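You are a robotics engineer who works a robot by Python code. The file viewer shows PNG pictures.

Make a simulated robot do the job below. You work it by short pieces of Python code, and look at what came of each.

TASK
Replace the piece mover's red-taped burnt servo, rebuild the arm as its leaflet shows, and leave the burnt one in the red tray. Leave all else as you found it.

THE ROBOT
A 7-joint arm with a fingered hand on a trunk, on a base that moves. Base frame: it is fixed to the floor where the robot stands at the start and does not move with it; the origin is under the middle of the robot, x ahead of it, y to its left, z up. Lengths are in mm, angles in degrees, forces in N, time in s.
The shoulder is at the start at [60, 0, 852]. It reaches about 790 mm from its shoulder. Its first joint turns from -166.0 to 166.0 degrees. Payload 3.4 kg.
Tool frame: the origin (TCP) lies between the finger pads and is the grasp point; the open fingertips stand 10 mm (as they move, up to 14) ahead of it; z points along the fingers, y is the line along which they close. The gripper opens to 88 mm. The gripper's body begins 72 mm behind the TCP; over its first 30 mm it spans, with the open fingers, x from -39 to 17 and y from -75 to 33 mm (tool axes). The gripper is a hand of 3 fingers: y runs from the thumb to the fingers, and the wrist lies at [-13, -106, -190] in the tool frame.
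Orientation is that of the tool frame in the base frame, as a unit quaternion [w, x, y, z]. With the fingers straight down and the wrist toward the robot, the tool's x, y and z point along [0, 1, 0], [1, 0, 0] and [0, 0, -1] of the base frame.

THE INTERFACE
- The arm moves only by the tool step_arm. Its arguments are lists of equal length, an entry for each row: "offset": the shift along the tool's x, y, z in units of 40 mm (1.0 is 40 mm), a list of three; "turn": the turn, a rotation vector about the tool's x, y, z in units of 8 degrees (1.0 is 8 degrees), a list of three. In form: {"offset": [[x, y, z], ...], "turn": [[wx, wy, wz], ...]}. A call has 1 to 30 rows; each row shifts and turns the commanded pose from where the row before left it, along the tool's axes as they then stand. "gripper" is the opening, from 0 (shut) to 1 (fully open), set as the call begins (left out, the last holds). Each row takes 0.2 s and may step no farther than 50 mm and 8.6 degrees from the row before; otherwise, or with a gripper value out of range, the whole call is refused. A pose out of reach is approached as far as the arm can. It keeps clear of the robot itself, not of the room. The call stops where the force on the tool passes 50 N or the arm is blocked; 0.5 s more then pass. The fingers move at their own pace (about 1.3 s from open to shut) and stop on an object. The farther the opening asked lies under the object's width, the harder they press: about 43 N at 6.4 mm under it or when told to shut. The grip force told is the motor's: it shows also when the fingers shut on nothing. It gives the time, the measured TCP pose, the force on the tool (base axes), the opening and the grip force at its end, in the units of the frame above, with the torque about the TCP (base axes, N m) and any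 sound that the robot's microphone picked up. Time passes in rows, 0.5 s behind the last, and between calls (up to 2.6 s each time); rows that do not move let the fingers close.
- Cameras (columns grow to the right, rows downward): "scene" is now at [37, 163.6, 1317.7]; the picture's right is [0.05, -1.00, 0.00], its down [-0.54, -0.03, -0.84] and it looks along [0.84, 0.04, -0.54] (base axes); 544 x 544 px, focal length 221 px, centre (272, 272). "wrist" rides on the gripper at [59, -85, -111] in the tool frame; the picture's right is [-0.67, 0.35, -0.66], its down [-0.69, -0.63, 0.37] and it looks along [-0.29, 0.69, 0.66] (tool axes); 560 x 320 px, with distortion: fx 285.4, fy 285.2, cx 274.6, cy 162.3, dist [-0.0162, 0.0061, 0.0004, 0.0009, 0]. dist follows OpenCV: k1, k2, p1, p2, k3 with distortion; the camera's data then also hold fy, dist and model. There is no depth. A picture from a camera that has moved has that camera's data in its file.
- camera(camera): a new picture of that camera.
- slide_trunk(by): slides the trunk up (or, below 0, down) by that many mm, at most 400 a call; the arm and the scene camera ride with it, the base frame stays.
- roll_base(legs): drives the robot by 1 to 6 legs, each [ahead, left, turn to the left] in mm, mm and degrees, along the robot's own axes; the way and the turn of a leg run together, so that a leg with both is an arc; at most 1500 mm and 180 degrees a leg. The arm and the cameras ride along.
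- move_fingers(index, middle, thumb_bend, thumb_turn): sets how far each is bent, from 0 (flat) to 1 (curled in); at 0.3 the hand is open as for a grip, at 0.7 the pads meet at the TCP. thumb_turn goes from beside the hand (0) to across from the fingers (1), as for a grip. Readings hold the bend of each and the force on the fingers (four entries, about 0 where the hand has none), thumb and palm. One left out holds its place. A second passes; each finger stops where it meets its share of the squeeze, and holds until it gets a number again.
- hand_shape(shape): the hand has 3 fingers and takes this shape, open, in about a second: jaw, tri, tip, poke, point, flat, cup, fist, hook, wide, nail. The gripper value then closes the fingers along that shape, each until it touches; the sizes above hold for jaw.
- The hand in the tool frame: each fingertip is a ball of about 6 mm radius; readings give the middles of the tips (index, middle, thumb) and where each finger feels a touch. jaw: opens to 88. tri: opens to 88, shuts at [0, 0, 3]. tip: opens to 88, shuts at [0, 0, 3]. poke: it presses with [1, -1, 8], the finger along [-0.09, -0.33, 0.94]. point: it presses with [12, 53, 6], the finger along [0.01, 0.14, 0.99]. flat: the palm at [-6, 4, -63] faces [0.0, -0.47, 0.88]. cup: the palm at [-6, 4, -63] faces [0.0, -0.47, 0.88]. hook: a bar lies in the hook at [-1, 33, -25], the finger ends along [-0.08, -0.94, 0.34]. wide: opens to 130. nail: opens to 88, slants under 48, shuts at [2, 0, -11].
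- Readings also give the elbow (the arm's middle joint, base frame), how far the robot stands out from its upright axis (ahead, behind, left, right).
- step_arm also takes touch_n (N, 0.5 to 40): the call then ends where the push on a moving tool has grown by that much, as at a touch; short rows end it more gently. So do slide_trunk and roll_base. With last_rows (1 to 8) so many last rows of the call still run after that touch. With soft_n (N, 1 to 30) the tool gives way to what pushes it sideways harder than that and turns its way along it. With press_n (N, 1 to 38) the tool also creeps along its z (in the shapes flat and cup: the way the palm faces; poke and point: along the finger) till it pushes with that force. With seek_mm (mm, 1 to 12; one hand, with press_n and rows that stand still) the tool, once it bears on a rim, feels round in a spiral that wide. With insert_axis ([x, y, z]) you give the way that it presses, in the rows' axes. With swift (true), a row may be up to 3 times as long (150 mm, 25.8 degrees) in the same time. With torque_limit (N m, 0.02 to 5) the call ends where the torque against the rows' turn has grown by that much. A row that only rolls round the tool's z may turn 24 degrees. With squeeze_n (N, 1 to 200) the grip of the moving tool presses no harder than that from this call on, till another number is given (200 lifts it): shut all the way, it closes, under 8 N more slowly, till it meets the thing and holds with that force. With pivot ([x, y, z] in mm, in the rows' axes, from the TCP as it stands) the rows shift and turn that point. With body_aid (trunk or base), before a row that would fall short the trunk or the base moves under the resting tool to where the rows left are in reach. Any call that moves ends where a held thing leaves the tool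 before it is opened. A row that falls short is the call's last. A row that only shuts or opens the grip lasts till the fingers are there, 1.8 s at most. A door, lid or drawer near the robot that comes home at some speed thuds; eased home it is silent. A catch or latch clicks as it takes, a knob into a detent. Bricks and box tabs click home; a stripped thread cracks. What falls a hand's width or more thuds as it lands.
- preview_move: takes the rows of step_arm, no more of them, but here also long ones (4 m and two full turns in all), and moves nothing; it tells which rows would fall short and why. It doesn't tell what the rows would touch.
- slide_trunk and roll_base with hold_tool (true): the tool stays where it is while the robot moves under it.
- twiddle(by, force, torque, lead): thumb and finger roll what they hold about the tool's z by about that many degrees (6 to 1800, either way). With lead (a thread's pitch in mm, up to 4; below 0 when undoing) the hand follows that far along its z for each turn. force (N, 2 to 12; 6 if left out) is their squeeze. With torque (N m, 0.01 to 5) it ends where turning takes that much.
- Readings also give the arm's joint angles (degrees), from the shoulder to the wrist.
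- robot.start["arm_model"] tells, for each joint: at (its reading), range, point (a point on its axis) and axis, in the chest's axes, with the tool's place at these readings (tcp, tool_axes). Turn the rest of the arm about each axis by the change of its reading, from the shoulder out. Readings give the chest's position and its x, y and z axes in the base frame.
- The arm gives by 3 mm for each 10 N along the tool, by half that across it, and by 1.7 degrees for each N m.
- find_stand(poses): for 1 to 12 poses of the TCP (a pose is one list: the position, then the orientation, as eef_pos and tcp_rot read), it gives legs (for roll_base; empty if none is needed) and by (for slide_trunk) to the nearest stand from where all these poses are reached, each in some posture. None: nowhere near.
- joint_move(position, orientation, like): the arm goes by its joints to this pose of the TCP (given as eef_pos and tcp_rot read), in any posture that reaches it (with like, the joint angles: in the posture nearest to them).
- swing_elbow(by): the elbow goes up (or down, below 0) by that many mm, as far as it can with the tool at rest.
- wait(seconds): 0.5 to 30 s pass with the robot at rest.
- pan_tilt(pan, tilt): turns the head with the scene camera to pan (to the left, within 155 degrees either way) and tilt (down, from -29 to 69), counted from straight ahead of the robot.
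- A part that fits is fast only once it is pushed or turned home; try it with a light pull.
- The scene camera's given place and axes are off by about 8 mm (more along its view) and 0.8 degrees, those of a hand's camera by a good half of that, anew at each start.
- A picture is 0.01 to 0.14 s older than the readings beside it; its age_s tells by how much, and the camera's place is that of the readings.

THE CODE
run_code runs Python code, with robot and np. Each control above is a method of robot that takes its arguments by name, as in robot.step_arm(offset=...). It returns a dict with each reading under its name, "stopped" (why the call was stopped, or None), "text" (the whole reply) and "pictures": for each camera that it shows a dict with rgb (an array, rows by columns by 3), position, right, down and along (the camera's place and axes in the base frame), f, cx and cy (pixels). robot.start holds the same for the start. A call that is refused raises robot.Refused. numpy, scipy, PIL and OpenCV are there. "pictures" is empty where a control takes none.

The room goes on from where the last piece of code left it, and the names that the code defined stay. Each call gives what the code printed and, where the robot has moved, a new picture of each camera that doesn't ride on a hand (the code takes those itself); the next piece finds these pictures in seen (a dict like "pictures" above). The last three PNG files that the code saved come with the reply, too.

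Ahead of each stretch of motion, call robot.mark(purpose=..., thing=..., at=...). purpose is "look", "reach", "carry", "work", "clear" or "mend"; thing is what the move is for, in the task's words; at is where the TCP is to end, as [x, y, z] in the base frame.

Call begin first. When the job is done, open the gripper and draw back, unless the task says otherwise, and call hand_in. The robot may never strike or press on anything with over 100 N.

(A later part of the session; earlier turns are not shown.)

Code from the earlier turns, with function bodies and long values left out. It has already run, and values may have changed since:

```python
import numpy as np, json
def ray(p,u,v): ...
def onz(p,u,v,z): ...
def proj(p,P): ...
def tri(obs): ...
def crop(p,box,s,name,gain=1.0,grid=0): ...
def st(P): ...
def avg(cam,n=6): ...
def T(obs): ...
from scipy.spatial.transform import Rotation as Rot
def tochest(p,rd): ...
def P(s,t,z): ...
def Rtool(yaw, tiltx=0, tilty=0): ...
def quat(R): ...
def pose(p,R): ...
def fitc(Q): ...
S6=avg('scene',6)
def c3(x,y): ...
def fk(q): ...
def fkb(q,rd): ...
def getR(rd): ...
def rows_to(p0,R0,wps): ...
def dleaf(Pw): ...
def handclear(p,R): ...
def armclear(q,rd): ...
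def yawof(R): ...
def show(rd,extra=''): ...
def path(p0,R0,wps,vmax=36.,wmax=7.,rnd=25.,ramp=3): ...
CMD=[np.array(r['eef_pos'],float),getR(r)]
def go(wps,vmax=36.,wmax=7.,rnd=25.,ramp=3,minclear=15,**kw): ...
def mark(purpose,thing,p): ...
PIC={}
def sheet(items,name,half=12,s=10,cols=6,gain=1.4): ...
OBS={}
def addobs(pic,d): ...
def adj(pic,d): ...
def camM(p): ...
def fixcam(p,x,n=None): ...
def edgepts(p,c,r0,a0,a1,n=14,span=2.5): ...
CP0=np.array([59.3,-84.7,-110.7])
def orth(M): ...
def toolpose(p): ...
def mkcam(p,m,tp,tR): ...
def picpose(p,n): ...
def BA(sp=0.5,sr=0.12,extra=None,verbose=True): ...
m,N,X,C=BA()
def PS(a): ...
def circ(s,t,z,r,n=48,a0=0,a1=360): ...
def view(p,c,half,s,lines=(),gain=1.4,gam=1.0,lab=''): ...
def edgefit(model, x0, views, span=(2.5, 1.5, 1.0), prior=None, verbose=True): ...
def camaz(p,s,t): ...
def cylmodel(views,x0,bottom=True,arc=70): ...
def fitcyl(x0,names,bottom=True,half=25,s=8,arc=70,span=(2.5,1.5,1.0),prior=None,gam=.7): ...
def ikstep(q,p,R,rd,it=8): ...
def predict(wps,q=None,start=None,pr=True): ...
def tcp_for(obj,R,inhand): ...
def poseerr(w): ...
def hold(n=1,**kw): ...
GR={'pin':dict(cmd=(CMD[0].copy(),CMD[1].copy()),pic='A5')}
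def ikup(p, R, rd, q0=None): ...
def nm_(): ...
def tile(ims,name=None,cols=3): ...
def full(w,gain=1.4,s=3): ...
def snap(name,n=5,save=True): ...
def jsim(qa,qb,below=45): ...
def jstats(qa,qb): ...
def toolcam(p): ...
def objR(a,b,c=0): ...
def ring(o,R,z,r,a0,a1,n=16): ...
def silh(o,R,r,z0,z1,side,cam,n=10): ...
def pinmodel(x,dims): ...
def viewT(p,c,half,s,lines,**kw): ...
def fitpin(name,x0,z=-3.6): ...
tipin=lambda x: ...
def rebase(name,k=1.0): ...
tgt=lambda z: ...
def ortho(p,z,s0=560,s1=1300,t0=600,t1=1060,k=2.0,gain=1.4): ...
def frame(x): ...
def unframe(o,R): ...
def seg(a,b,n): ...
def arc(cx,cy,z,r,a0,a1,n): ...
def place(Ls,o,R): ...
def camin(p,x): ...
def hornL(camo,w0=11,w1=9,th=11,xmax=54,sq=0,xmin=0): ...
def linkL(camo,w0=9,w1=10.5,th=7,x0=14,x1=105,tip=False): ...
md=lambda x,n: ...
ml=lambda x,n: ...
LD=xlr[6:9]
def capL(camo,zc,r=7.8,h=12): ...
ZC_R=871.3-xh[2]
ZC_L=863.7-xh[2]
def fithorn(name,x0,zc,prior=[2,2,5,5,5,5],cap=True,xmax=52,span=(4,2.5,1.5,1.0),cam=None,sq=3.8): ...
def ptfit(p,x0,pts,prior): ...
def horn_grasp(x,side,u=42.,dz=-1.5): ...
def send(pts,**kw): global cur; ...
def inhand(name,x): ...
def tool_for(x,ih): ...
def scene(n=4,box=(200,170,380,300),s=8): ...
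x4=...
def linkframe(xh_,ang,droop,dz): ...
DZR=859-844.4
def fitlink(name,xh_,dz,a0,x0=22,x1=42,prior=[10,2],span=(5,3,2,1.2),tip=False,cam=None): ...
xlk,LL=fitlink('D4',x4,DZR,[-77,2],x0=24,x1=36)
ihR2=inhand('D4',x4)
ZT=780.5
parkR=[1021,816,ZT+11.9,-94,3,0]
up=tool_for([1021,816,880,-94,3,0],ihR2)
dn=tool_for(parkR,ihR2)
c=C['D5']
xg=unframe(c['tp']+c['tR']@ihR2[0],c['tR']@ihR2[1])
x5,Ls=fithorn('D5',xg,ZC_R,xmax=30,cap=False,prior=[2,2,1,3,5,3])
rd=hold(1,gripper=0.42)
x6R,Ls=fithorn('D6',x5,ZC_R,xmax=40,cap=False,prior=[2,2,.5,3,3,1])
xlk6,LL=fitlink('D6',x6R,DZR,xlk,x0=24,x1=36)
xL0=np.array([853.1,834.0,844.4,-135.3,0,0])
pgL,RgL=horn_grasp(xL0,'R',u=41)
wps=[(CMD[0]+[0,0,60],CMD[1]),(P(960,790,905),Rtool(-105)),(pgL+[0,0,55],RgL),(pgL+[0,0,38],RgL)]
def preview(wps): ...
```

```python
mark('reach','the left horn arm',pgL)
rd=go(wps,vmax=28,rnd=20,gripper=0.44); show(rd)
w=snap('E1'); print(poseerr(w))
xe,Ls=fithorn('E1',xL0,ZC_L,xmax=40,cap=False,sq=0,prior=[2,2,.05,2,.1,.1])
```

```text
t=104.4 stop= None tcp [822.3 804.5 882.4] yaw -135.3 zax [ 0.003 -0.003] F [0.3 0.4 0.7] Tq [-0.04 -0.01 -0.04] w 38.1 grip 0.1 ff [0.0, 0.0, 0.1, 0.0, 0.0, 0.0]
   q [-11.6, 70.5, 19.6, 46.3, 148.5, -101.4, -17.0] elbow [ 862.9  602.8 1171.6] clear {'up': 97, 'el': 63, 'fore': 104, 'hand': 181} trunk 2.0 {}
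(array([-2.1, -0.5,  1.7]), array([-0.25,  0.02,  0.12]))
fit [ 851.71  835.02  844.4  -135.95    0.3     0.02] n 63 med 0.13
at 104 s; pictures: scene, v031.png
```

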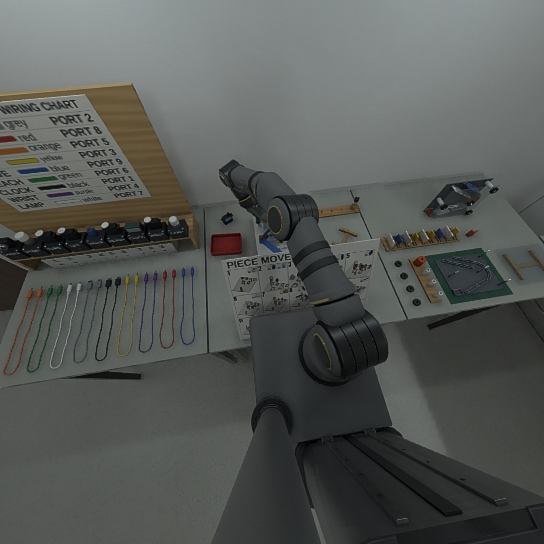

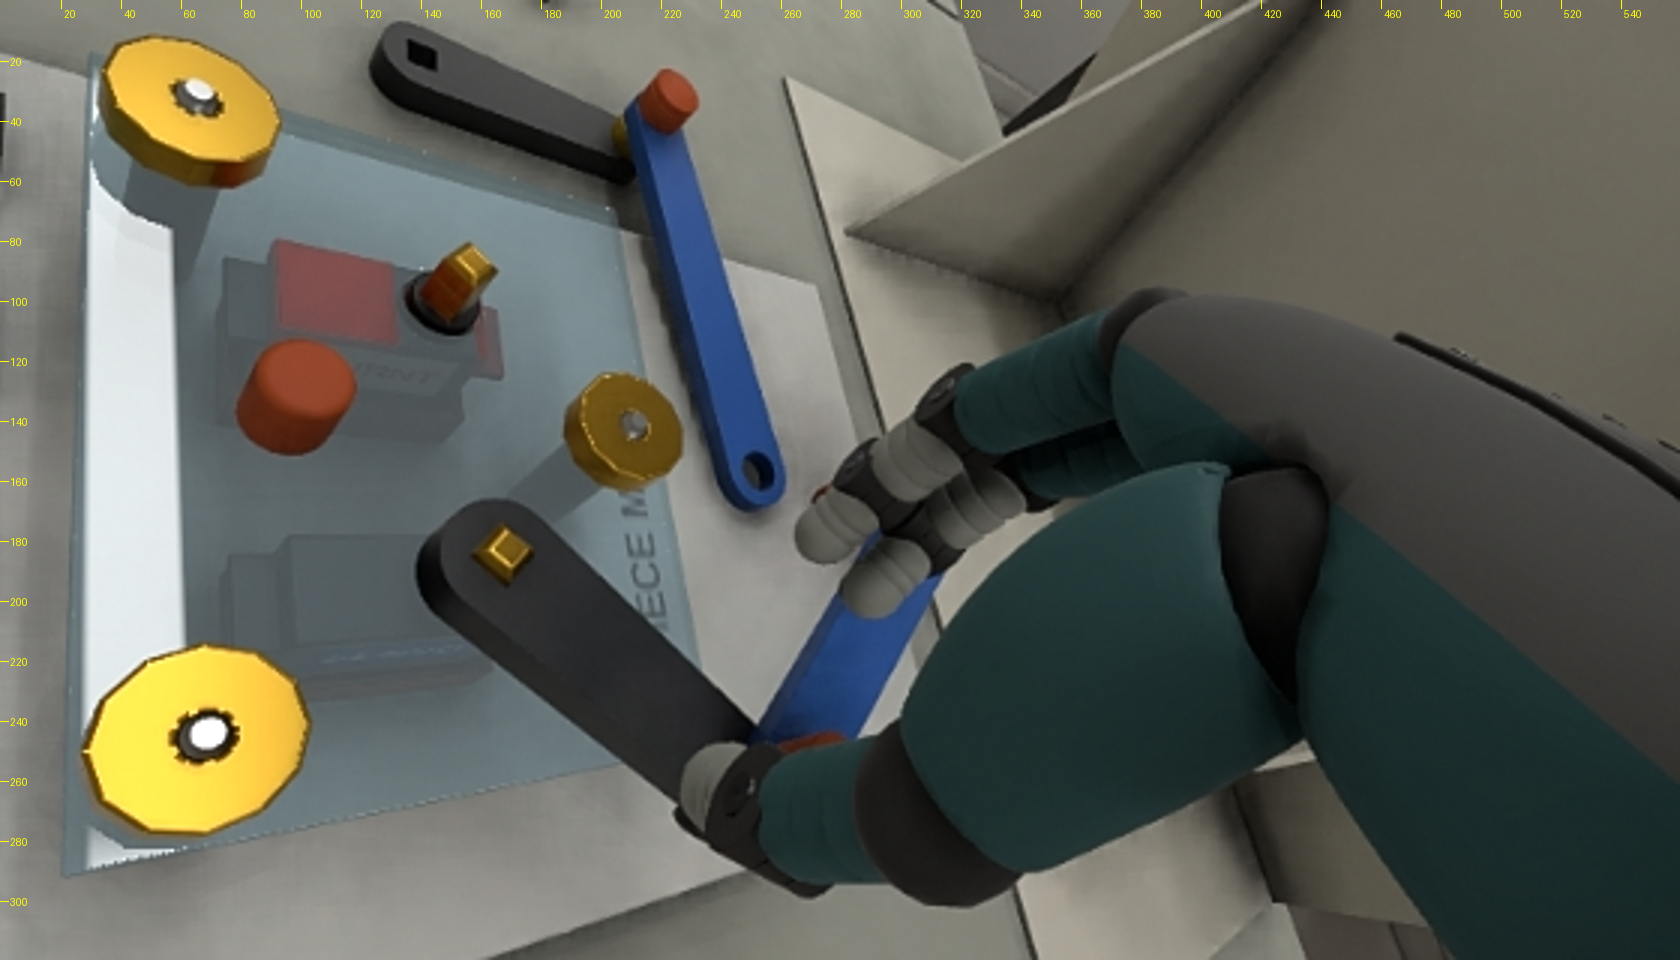

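```python
addobs('E1',{'nutR':(199,89),'nutL':(208,733),'nutF':(637,421),'shaftL':(510,547),'shaftR':(477,261),'plateFR':(816,285)})
addobs('D4',{'nutR':(573,349),'nutF':(302,778),'shaftL':(24,543),'shaftR':(487,543),'pb1':(768,297),'pb2':(796,401),'tabback':(984,215),'plateBR':(596,259)})
addobs('C2',{'nutR':(521,226),'nutF':(181,631),'shaftR':(419,404),'pb1':(752,234),'pb2':(777,342),'tabback':(977,178),'plateBR':(564,175)})
sheet([(a+' '+b,PIC[a],*v) for (a,b),v in OBS.items() if a in('E1','D4','C2','C1')],nm_(),cols=7)
```

```text
at 104 s; pictures: v032.png
```

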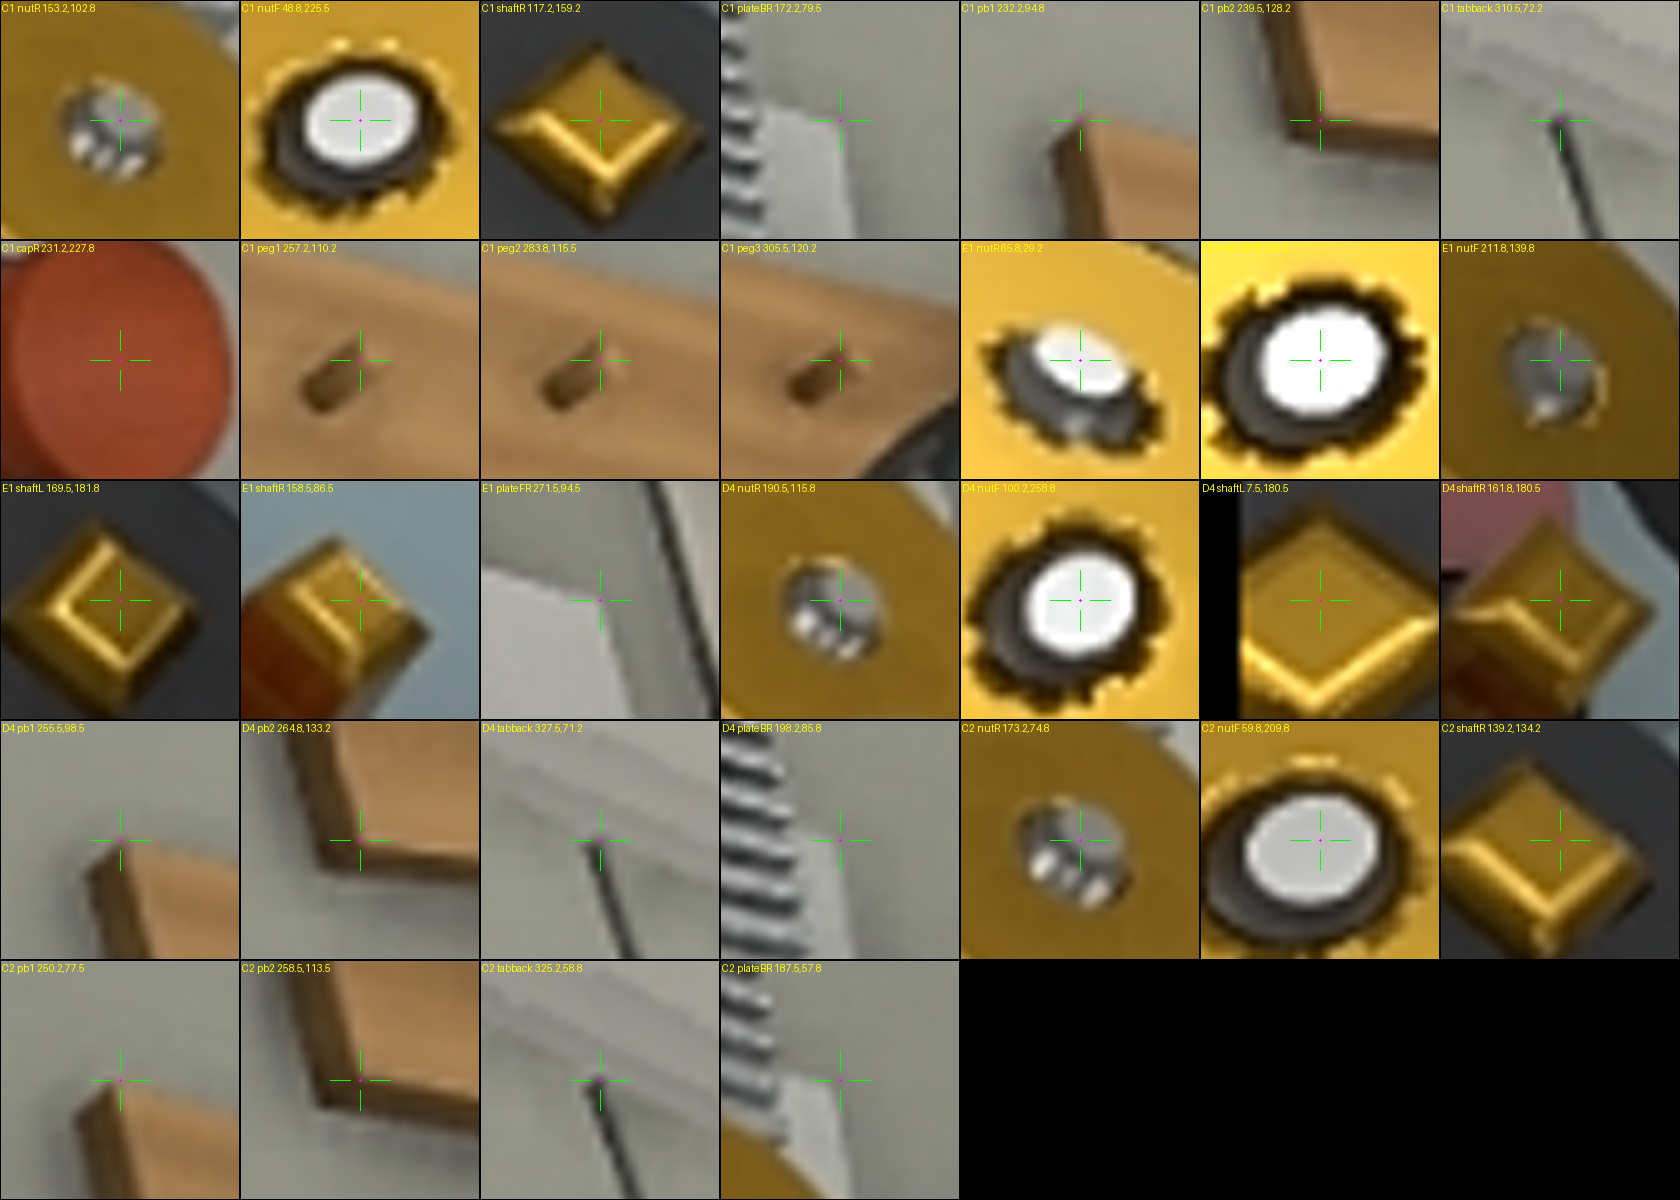

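```python
adj('C1',dict(nutR=(.3,-.7),nutF=(.1,0),shaftR=(.4,-.5),pb2=(-.4,.1),tabback=(-.4,0),peg1=(.6,0),peg2=(.8,0),peg3=(.9,0),capR=(-.1,.3)))
adj('E1',dict(nutR=(.1,0),nutL=(.2,0),nutF=(.2,-.3),shaftL=(-.4,.2),shaftR=(-.7,-.1),plateFR=(.2,-.1)))
adj('D4',dict(nutR=(.4,-.6),nutF=(0,.3),shaftR=(-.5,0),pb2=(-.6,.3),tabback=(-.6,0),pb1=(.2,0)))
del OBS[('D4','shaftL')]
adj('C2',dict(nutR=(.5,-.7),nutF=(-.9,.8),shaftR=(-2.0,-.2),pb2=(-.4,0),tabback=(-.6,0),plateBR=(-.4,0)))
m,N,X,C_=BA(); C.update(C_); CAMT=CP0+m[:3]
xe,Ls=fithorn('E1',xL0,ZC_L,xmax=40,cap=False,sq=0,prior=[2,2,.05,2,.1,.1])
print(st(C['E1']['tp']-PIC['E1']['cmd'][0]))
```

```text
cost 73.1 rms 0.21 mount [-2.25  5.76  6.89 -0.15  0.41 -0.15 -0.15 -0.94] +- [0.32 0.32 0.41 0.09 0.08 0.09 0.14 0.18]
{'A1': [0.13, 0.15, 0.09, -0.08, -0.04, 0.03], 'A2': [-0.57, 0.19, 0.1, 0.0, 0.03, 0.09], 'A3': [-0.2, 0.01, 0.03, -0.0, 0.03, -0.03], 'A6': [0.42, 0.39, 0.18, 0.02, -0.05, 0.01], 'B1': [0.06, 0.14, -0.02, -0.01, -0.03, -0.01], 'B2': [-0.3, 0.18, -0.12, 0.02, 0.02, 0.0], 'C1': [-0.41, 0.14, -0.6, -0.02, 0.03, -0.01], 'C2': [0.41, 0.07, -0.08, 0.02, 0.04, -0.08], 'D4': [0.45, -0.6, 0.31, 0.06, 0.13, -0.09], 'E1': [0.15, -0.75, -0.29, 0.02, 0.03, 0.03], 'W1': [0.13, -0.17, -0.07, -0.04, -0.23, 0.06], 'W2': [-0.31, 0.05, 0.44, 0.13, 0.0, 0.05]}
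{'capR': [962.4, 784.4, 870.9], 'cup': [1220.9, 927.5, 809.5], 'nutF': [882.7, 800.3, 843.5], 'nutL': [828.3, 878.2, 842.7], 'nutR': [937.8, 877.6, 843.3], 'pb1': [1055.7, 945.7, 788.2], 'pb2': [1056.8, 903.7, 786.7], 'peg1': [1081.8, 926.1, 797.2], 'peg2': [1126.7, 927.0, 797.8], 'peg3': [1171.7, 927.4, 797.9], 'pin': [882.0, 689.0, 883.1], 'plateBR': [983.0, 944.7, 789.5], 'plateFR': [981.2, 666.4, 789.6], 'shaftL': [852.9, 834.4, 846.6], 'shaftR': [912.4, 833.9, 846.8], 'tabback': [1251.7, 1046.4, 778.5]}
big []
tips [[5.4, 5.8, 6.3, 6.3], [6.0, 5.6, 5.5, 5.4], [6.2, 5.9, 6.0, 6.2], [5.7, 5.8, 6.3, 6.1], [6.3, 6.0, 5.5, 5.2]]
fit [ 852.17  834.69  844.39 -135.88    0.22    0.02] n 62 med 0.18
[-1.5 -0.9  1.5]
at 104 s; pictures: none, as the robot has not moved
```

```python
rebase('E1',0.8)
xL0=np.array([852.6,834.4,844.2,-135.6,0,0])
pgL,RgL=horn_grasp(xL0,'R',u=41,dz=-1.2)
rd=go([(pgL+[0,0,14],RgL),(pgL,RgL)],vmax=8,ramp=2,rnd=3,touch_n=3); show(rd)
w=snap('E2',save=False); print(poseerr(w))
xe2,Ls=fithorn('E2',xe,ZC_L,xmax=35,cap=False,sq=0,prior=[2,2,.05,2,.1,.1])
o,R=frame(xe2); tin=R.T@(C['E2']['tp']-o); print('tcp in horn frame',tin.round(1))
assert rd['stopped'] is None and tin[0]<44.5 and abs(tin[1])<3.5 and tin[2]<0.8
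rd=hold(1,gripper=0.0,squeeze_n=15); show(rd); print(rd['fingertips'])
w=snap('E3',save=False)
xe3,Ls3=fithorn('E3',xe2,ZC_L,xmax=30,cap=False,sq=0,prior=[2,2,.05,2,.1,.1])
ihL=inhand('E3',xe3); print(ihL[0].round(1),Rot.from_matrix(ihL[1]).as_euler('ZXY',degrees=True).round(1))
GR['hornL']=dict(cmd=(CMD[0].copy(),CMD[1].copy()),pic='E3')
mark('work','the left horn arm with its link, off the shaft',CMD[0]+[0,0,36])
rd=go([(CMD[0]+[0,0,8],CMD[1])],vmax=2,ramp=1,touch_n=9); show(rd)
w=snap('E4',save=False)
tile([view(C[k],(230,200),(85,70),3.2,[],gam=.7) for k in('E2','E3','E4')])
```

```text
t=106.6 stop= None tcp [825.7 806.1 841.9] yaw -135.8 zax [ 0.006 -0.003] F [-0.1 -0.1 -1. ] Tq [-0.02  0.01 -0.01] w 38.1 grip 0.0 ff [0.0, 0.0, 0.0, 0.0, 0.1, 0.1]
   q [-12.0, 76.8, 19.4, 42.2, 147.5, -99.1, -16.6] elbow [ 860.   603.  1139.1] clear {'up': 76, 'el': 35, 'fore': 79, 'hand': 198} trunk 2.0 {}
(array([ 1.7, -0.1, -1.6]), array([-0.28, -0.1 , -0.08]))
fit [ 852.49  835.19  844.35 -136.12    0.34    0.09] n 67 med 0.19
tcp in horn frame [40.3  2.3 -2.9]
 t=108.2 stop= None tcp [825.6 806.2 842. ] yaw -135.8 zax [ 0.006 -0.003] F [-1.2  0.8  0.4] Tq [ 0.01 -0.01 -0.03] w 14.6 grip 15.3 ff [4.0, 3.8, 0.1, 0.1, 8.3, 0.0]
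   q [-12.0, 76.7, 19.5, 42.2, 147.5, -99.0, -16.6] elbow [ 860.   603.  1139.1] clear {'up': 76, 'el': 36, 'fore': 80, 'hand': 198} trunk 2.0 {'mean force': [0.09, -0.1, 0.2], 'touch': [[5.3, 8.3, 2.7], [-10.1, 7.0, 2.2], [0.1, -10.1, 1.7]]}
[[5.8, 11.4, 3.6], [-10.4, 12.2, 3.9], [-0.1, -13.8, 1.8]]
fit [ 853.12  834.61  844.27 -137.37    0.23    0.15] n 67 med 0.19
[40.4 -1.1 -2.7] [   1.7    0.  -180. ]
 t=109.6 stop= None tcp [822.8 805.  849.1] yaw -135.8 zax [ 0.006 -0.003] F [-0.2  0.9 -0.8] Tq [ 0.01  0.02 -0.01] w 13.5 grip 15.1 ff [8.2, 5.8, 0.0, 0.0, 14.1, 0.1]
   q [-11.8, 75.6, 19.7, 42.9, 147.5, -99.6, -16.6] elbow [ 858.6  605.5 1148.1] clear {'up': 80, 'el': 41, 'fore': 84, 'hand': 195} trunk 2.0 {'touch': [[4.1, 8.0, 3.0], [-9.4, 8.0, 3.2], [0.3, -10.5, 1.6]]}
at 110 s; pictures: scene, v033.png
```

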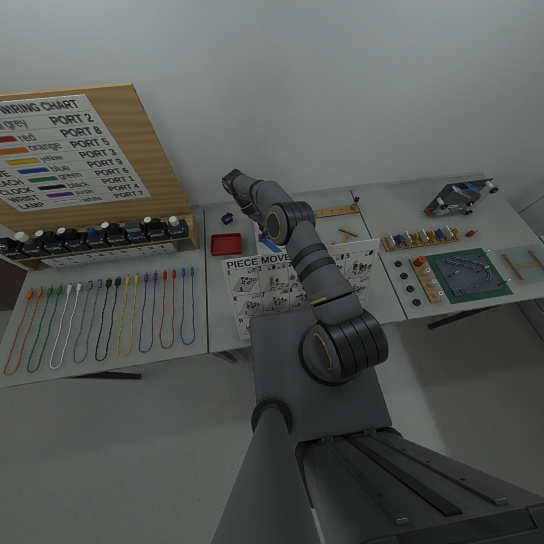

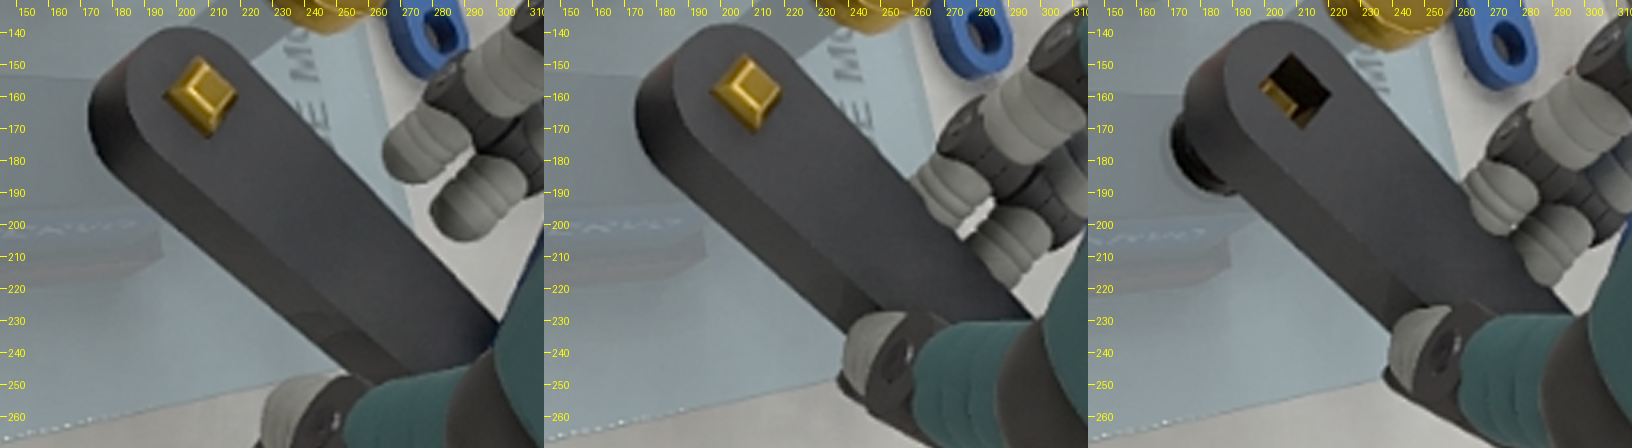

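```python
rd=go([(CMD[0]+[0,0,30],CMD[1])],vmax=8,ramp=1,touch_n=6); show(rd)
w=snap('E5',save=False); c=C['E5']; xg=unframe(c['tp']+c['tR']@ihL[0],c['tR']@ihL[1]); print(xg.round(1))
xe5,Ls=fithorn('E5',xg,ZC_L,xmax=30,cap=False,prior=[2,2,1,3,6,3])
ihL2=inhand('E5',xe5)
up=tool_for([752,838,880,-90,0,0],ihL2); lowr=tool_for([752,838,850,-90,0,0],ihL2)
mark('carry','the left half-arm, to the table',up[0]+[0,0,-88])
predict([up,tool_for([752,838,792,-90,0,0],ihL2)])
rd=go([up],vmax=16,wmax=5,rnd=8); show(rd)
w=snap('E6')
Sx=scene()
```

```text
t=111.3 stop= None tcp [824.3 806.1 879.8] yaw -135.8 zax [ 0.006 -0.003] F [ 0.   0.1 -0.6] Tq [ 0.03 -0.    0.03] w 11.7 grip 14.5 ff [8.1, 5.6, 0.0, 0.0, 13.7, 0.1]
   q [-11.1, 71.2, 20.5, 45.3, 147.7, -101.7, -16.7] elbow [ 862.3  600.5 1165.9] clear {'up': 95, 'el': 61, 'fore': 102, 'hand': 183} trunk 2.0 {'touch': [[4.2, 8.3, 2.9], [-8.8, 8.2, 4.0], [-0.2, -10.1, 2.6]]}
[ 852.7  835.7  883.  -137.4    0.2    0.2]
fit [ 853.49  833.85  885.28 -138.75   -0.87    5.62] n 85 med 0.11
pred q [-22.  77.  21.  54. 129. -83. -43.] elbow [ 813.8  590.5 1141.4] end {'up': 80, 'el': 35, 'fore': 55, 'hand': 157} worst {'up': 80, 'el': 35, 'fore': 55, 'hand': 147} err 0.0
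 t=114.2 stop= None tcp [755.3 798.6 879.2] yaw -87.1 zax [ 0.016 -0.092] F [-0.9 -0.7 -0.8] Tq [ 0.04  0.01 -0.01] w 12.2 grip 14.7 ff [7.6, 7.1, 0.1, 0.0, 14.7, 0.0]
   q [-18.7, 63.7, 24.4, 62.1, 129.7, -88.9, -44.3] elbow [ 834.6  581.5 1200.1] clear {'up': 123, 'el': 95, 'fore': 102, 'hand': 148} trunk 2.0 {'touch': [[5.4, 7.9, 2.7], [-9.8, 8.2, 3.1], [-0.1, -10.6, 3.0]]}
at 114 s; pictures: scene, v034.png, v035.png
```

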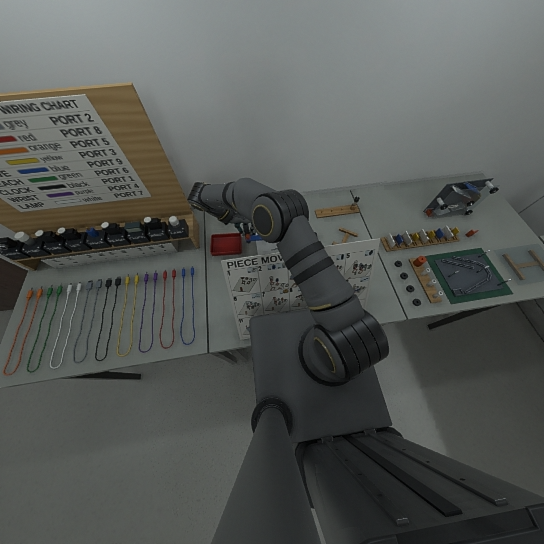

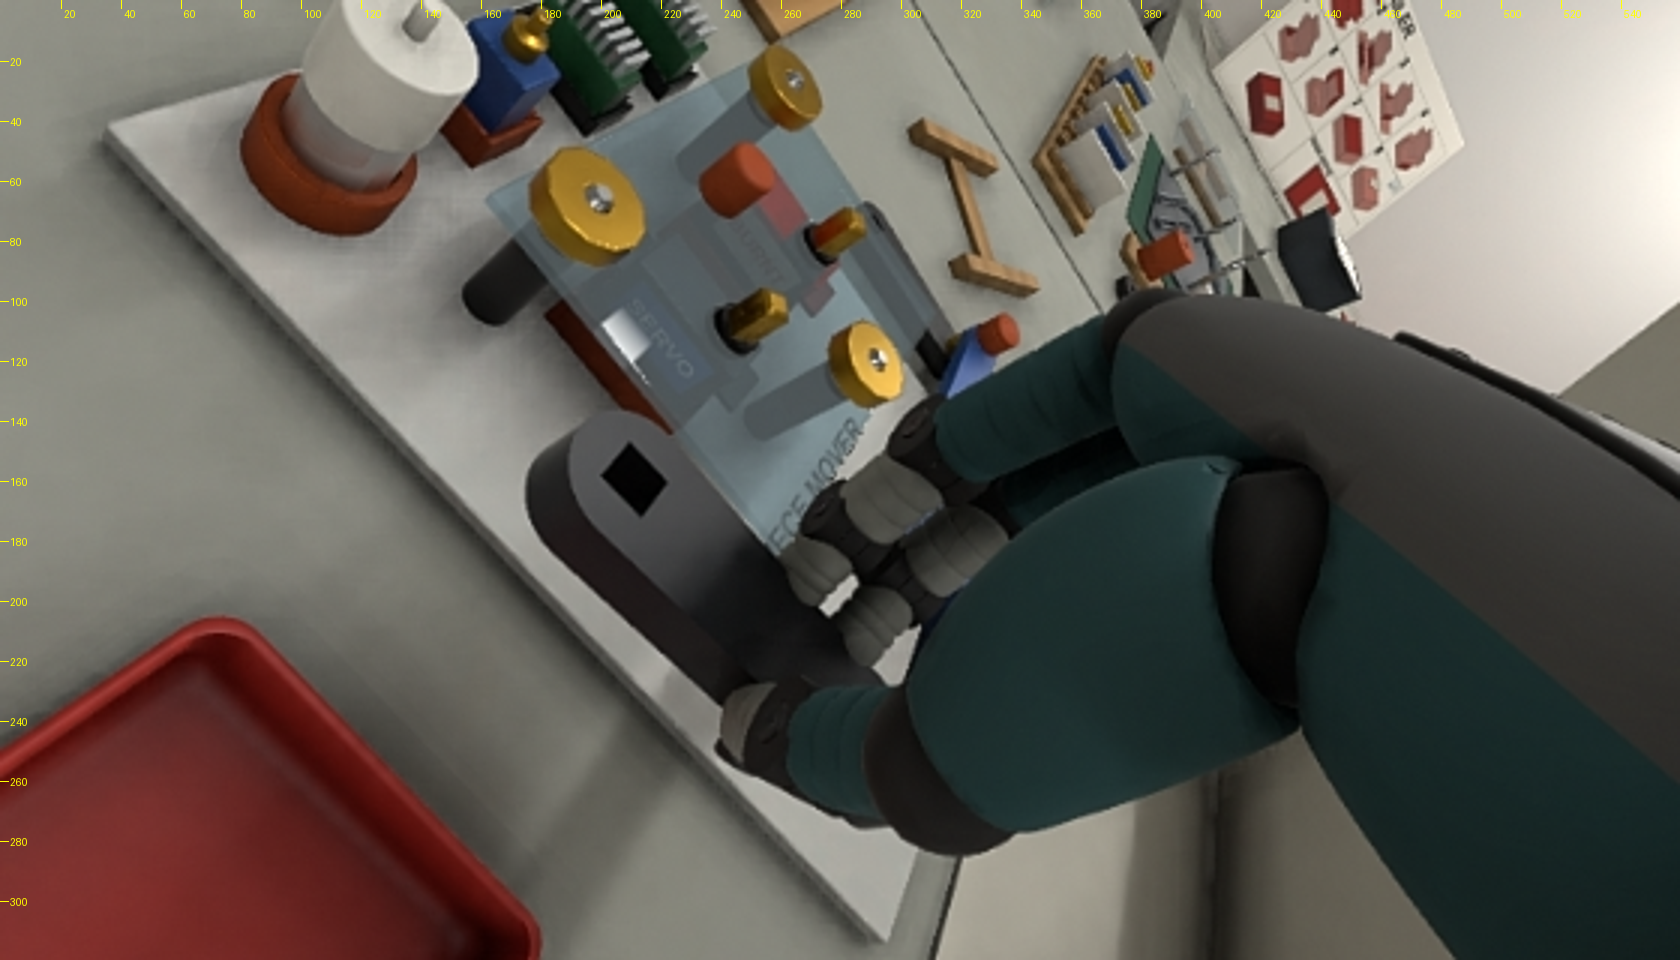

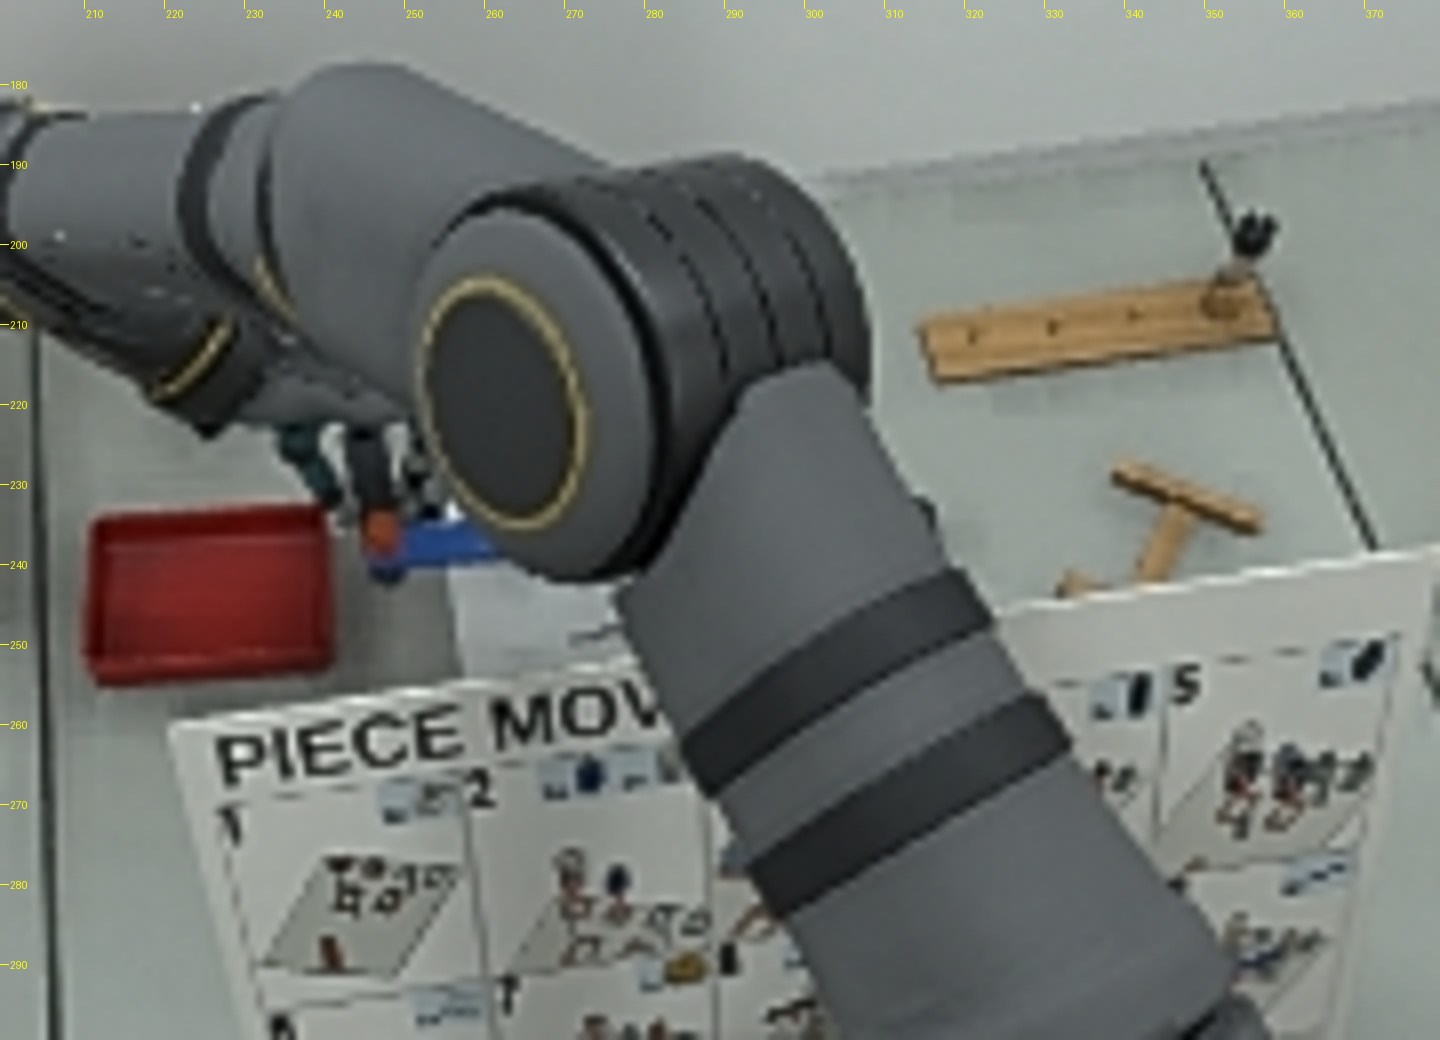

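```python
c=C['E6']
for z in(795,802,808): print(z,[st(onz(c,*c3(*p_),z)) for p_ in[(262,637),(535,922),(0,745),(190,620)]])
print('base',[st(onz(c,*c3(*p_),789.5)) for p_ in[(108,124),(886,936)]])
print('tray rim',T([(c,*c3(222,620)),(S6,238.6,232.6)]), T([(C['W1'],*c3(139,0)),(c,*c3(222,620))]))
xg=unframe(c['tp']+c['tR']@ihL2[0],c['tR']@ihL2[1]); print(xg.round(1))
xe6,Ls=fithorn('E6',xg,ZC_L,xmax=30,cap=False,prior=[2,2,1,3,6,3])
print(st(onz(Sx,247.2,235.2,899)),st(onz(Sx,251,237.3,887)),st(onz(Sx,260,236.8,887)))
ihL3=inhand('E6',xe6)
```

```text
795 [array([730.9, 851.3, 795. ]), array([724.4, 772.5, 795. ]), array([695.6, 864.1, 795. ]), array([725.3, 861.5, 795. ])]
802 [array([728.7, 851.7, 802. ]), array([722.4, 775.9, 802. ]), array([694.7, 864. , 802. ]), array([723.2, 861.4, 802. ])]
808 [array([726.7, 852. , 808. ]), array([720.7, 778.8, 808. ]), array([694. , 863.9, 808. ]), array([721.5, 861.4, 808. ])]
base [array([784.5, 945.7, 789.5]), array([784. , 668.5, 789.5])]
tray rim (array([722.8, 855.8, 797.6]), array([11. ,  1.3])) (array([724.8, 857.2, 804.3]), array([1. , 2.7]))
[754.4 838.3 880.1 -90.2  -0.2   0.3]
fit [752.39 838.49 879.51 -87.17  -0.29  -0.34] n 86 med 0.11
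[753.7 759.7 899. ] [765.8 757.5 887. ] [797.5 754.8 887. ]
at 114 s; pictures: none, as the robot has not moved
```

```python
rebase('E6',0.8)
pz=P(756.3,797.5,0); tz=lambda z: pz+[0,0,z]
predict([(tz(791),CMD[1])])
rd=go([(tz(850),CMD[1])],vmax=12,ramp=2); 
rd=go([(tz(800),CMD[1])],vmax=8,ramp=1,touch_n=3); show(rd)
if rd['stopped'] is None:
    rd=go([(tz(786),CMD[1])],vmax=2.5,ramp=1,touch_n=2.5); show(rd)
w=snap('E7'); c=C['E7']; xg=unframe(c['tp']+c['tR']@ihL3[0],c['tR']@ihL3[1]); print(xg.round(1))
xe7,Ls=fithorn('E7',xg,ZC_L,xmax=30,cap=False,prior=[2,2,1,3,5,3])
```

```text
pred q [-21.  76.  22.  55. 127. -83. -42.] elbow [ 817.7  591.8 1144. ] end {'up': 81, 'el': 38, 'fore': 57, 'hand': 156} worst {'up': 81, 'el': 38, 'fore': 57, 'hand': 147} err 0.0
 t=118.0 stop= None tcp [755.4 798.1 799. ] yaw -87.2 zax [ 0.014 -0.091] F [ 0.5 -0.5 -0.6] Tq [0.01 0.06 0.01] w 12.7 grip 14.7 ff [7.0, 6.8, 0.0, 0.0, 14.0, 0.0]
   q [-20.4, 75.5, 23.0, 55.6, 127.2, -84.0, -41.9] elbow [ 819.8  596.  1149.1] clear {'up': 83, 'el': 41, 'fore': 60, 'hand': 154} trunk 2.0 {'touch': [[6.3, 6.7, 3.0], [-10.1, 7.1, 1.5], [0.9, -11.1, 3.2]]}
 t=119.7 stop= stopped in row 6: the force on the tool changed by as much as was asked; the commanded pose now lies on the row's line, as far along as the tool got tcp [754.8 797.7 791.1] yaw -87.2 zax [ 0.014 -0.091] F [-0.9 -0.8 -0.5] Tq [ 0.02  0.05 -0.01] w 12.9 grip 14.9 ff [7.5, 6.7, 0.1, 0.1, 14.4, 0.0]
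   q [-20.4, 76.6, 22.9, 54.9, 126.9, -83.5, -41.7] elbow [ 819.7  589.1 1140.9] clear {'up': 79, 'el': 36, 'fore': 57, 'hand': 156} trunk 3.0 {'touch': [[6.2, 7.4, 3.5], [-10.2, 7.0, 1.6], [1.1, -10.8, 2.8]]}
[751.8 838.  791.6 -87.2  -0.4  -0.3]
fit [752.56 838.6  792.82 -90.85   1.6   -0.17] n 82 med 0.19
at 120 s; pictures: scene, v036.png
```

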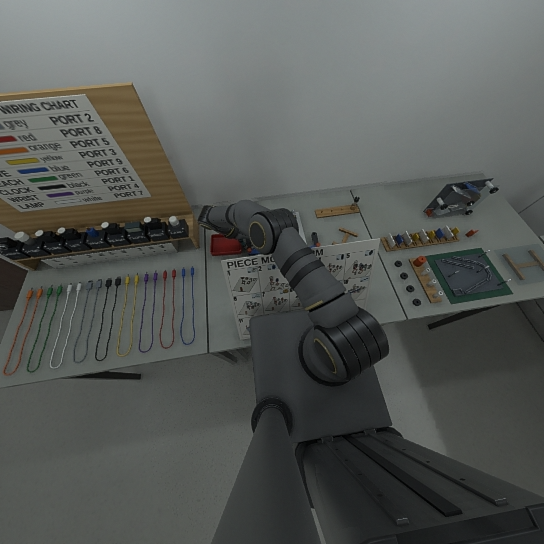

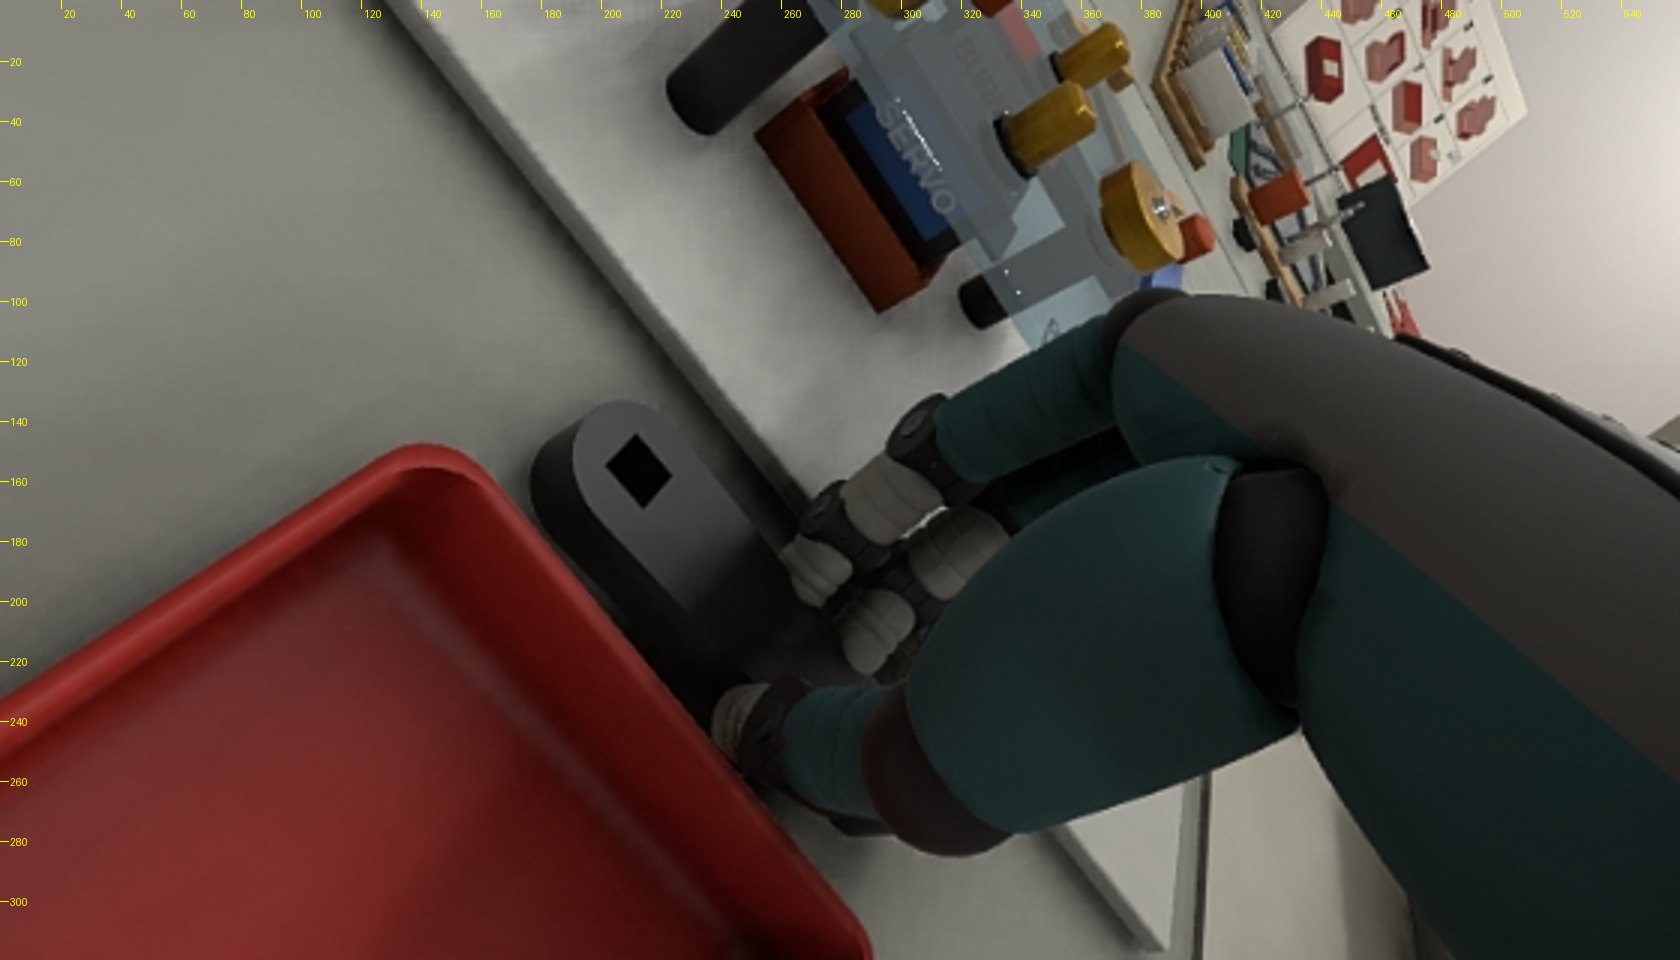

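```python
mark('clear','the left half-arm',CMD[0]+[0,0,90])
rd=hold(1,gripper=0.28); show(rd)
w=snap('E8',save=False)
xe8,Ls=fithorn('E8',xe7,ZC_L,xmax=30,cap=False,prior=[2,2,.5,3,3,1])
GR['parkL']=dict(tp=C['E8']['tp'].copy(),tR=C['E8']['tR'].copy(),x=xe8.copy())
NUT={'L':(828.4,878.3),'R':(937.8,877.6),'F':(882.7,800.3)}
Rn=Rtool(-55)
pn=P(*NUT['L'],842)
mark('reach','the rear left nut',pn)
wps=[(CMD[0]+[0,0,85],CMD[1]),(pn+[0,0,48],Rn)]
predict(wps+[(pn,Rn)])
rd=go(wps,vmax=22,wmax=6,rnd=12); show(rd)
rd=robot.hand_shape(shape='tip'); cur=rd; show(rd); print(rd['fingertips'])
w=snap('F1')
```

```text
t=120.9 stop= None tcp [755.2 797.6 790.8] yaw -87.2 zax [ 0.016 -0.092] F [0.4 1.3 0.8] Tq [ 0.01  0.01 -0.01] w 22.4 grip 0.0 ff [0.0, 0.0, 0.0, 0.0, 0.2, 0.1]
   q [-20.4, 76.7, 22.9, 54.9, 126.9, -83.6, -41.7] elbow [ 819.7  589.1 1140.9] clear {'up': 79, 'el': 36, 'fore': 57, 'hand': 156} trunk 3.0 {'mean force': [0.26, -0.1, 0.16]}
fit [752.44 838.62 792.74 -90.43   0.79  -0.18] n 87 med 0.11
pred q [ -7.  60.  21.  76. 110. -58. -62.] elbow [ 880.   590.4 1214.9] end {'up': 131, 'el': 109, 'fore': 103, 'hand': 155} worst {'up': 83, 'el': 41, 'fore': 60, 'hand': 146} err 0.0
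 t=123.7 stop= None tcp [827.1 877.6 890.4] yaw -55.0 zax [ 0.006 -0.005] F [ 0.1 -0.6  0.4] Tq [-0.01 -0.01 -0.05] w 26.9 grip 0.2 ff [0.1, 0.0, 0.0, 0.0, 0.1, 0.1]
   q [-4.9, 54.3, 24.7, 77.6, 111.8, -61.7, -66.4] elbow [ 890.9  577.2 1241.6] clear {'up': 148, 'el': 134, 'fore': 125, 'hand': 158} trunk 3.0 {}
 t=124.6 stop= None tcp [827.  877.4 890.4] yaw -55.0 zax [ 0.006 -0.005] F [-0.2 -0.4  0.9] Tq [-0.04 -0.04 -0.02] w 78.9 grip 0.0 ff [0.0, 0.0, 0.0, 0.1, 0.0, 0.0]
   q [-4.9, 54.3, 24.7, 77.6, 111.8, -61.7, -66.3] elbow [ 890.9  577.2 1241.6] clear {'up': 148, 'el': 134, 'fore': 125, 'hand': 158} trunk 3.0 {}
[[0.9, 45.6, 2.6], [-7.9, -2.6, -35.6], [0.1, -48.9, 1.1]]
at 125 s; pictures: scene, v037.png
```

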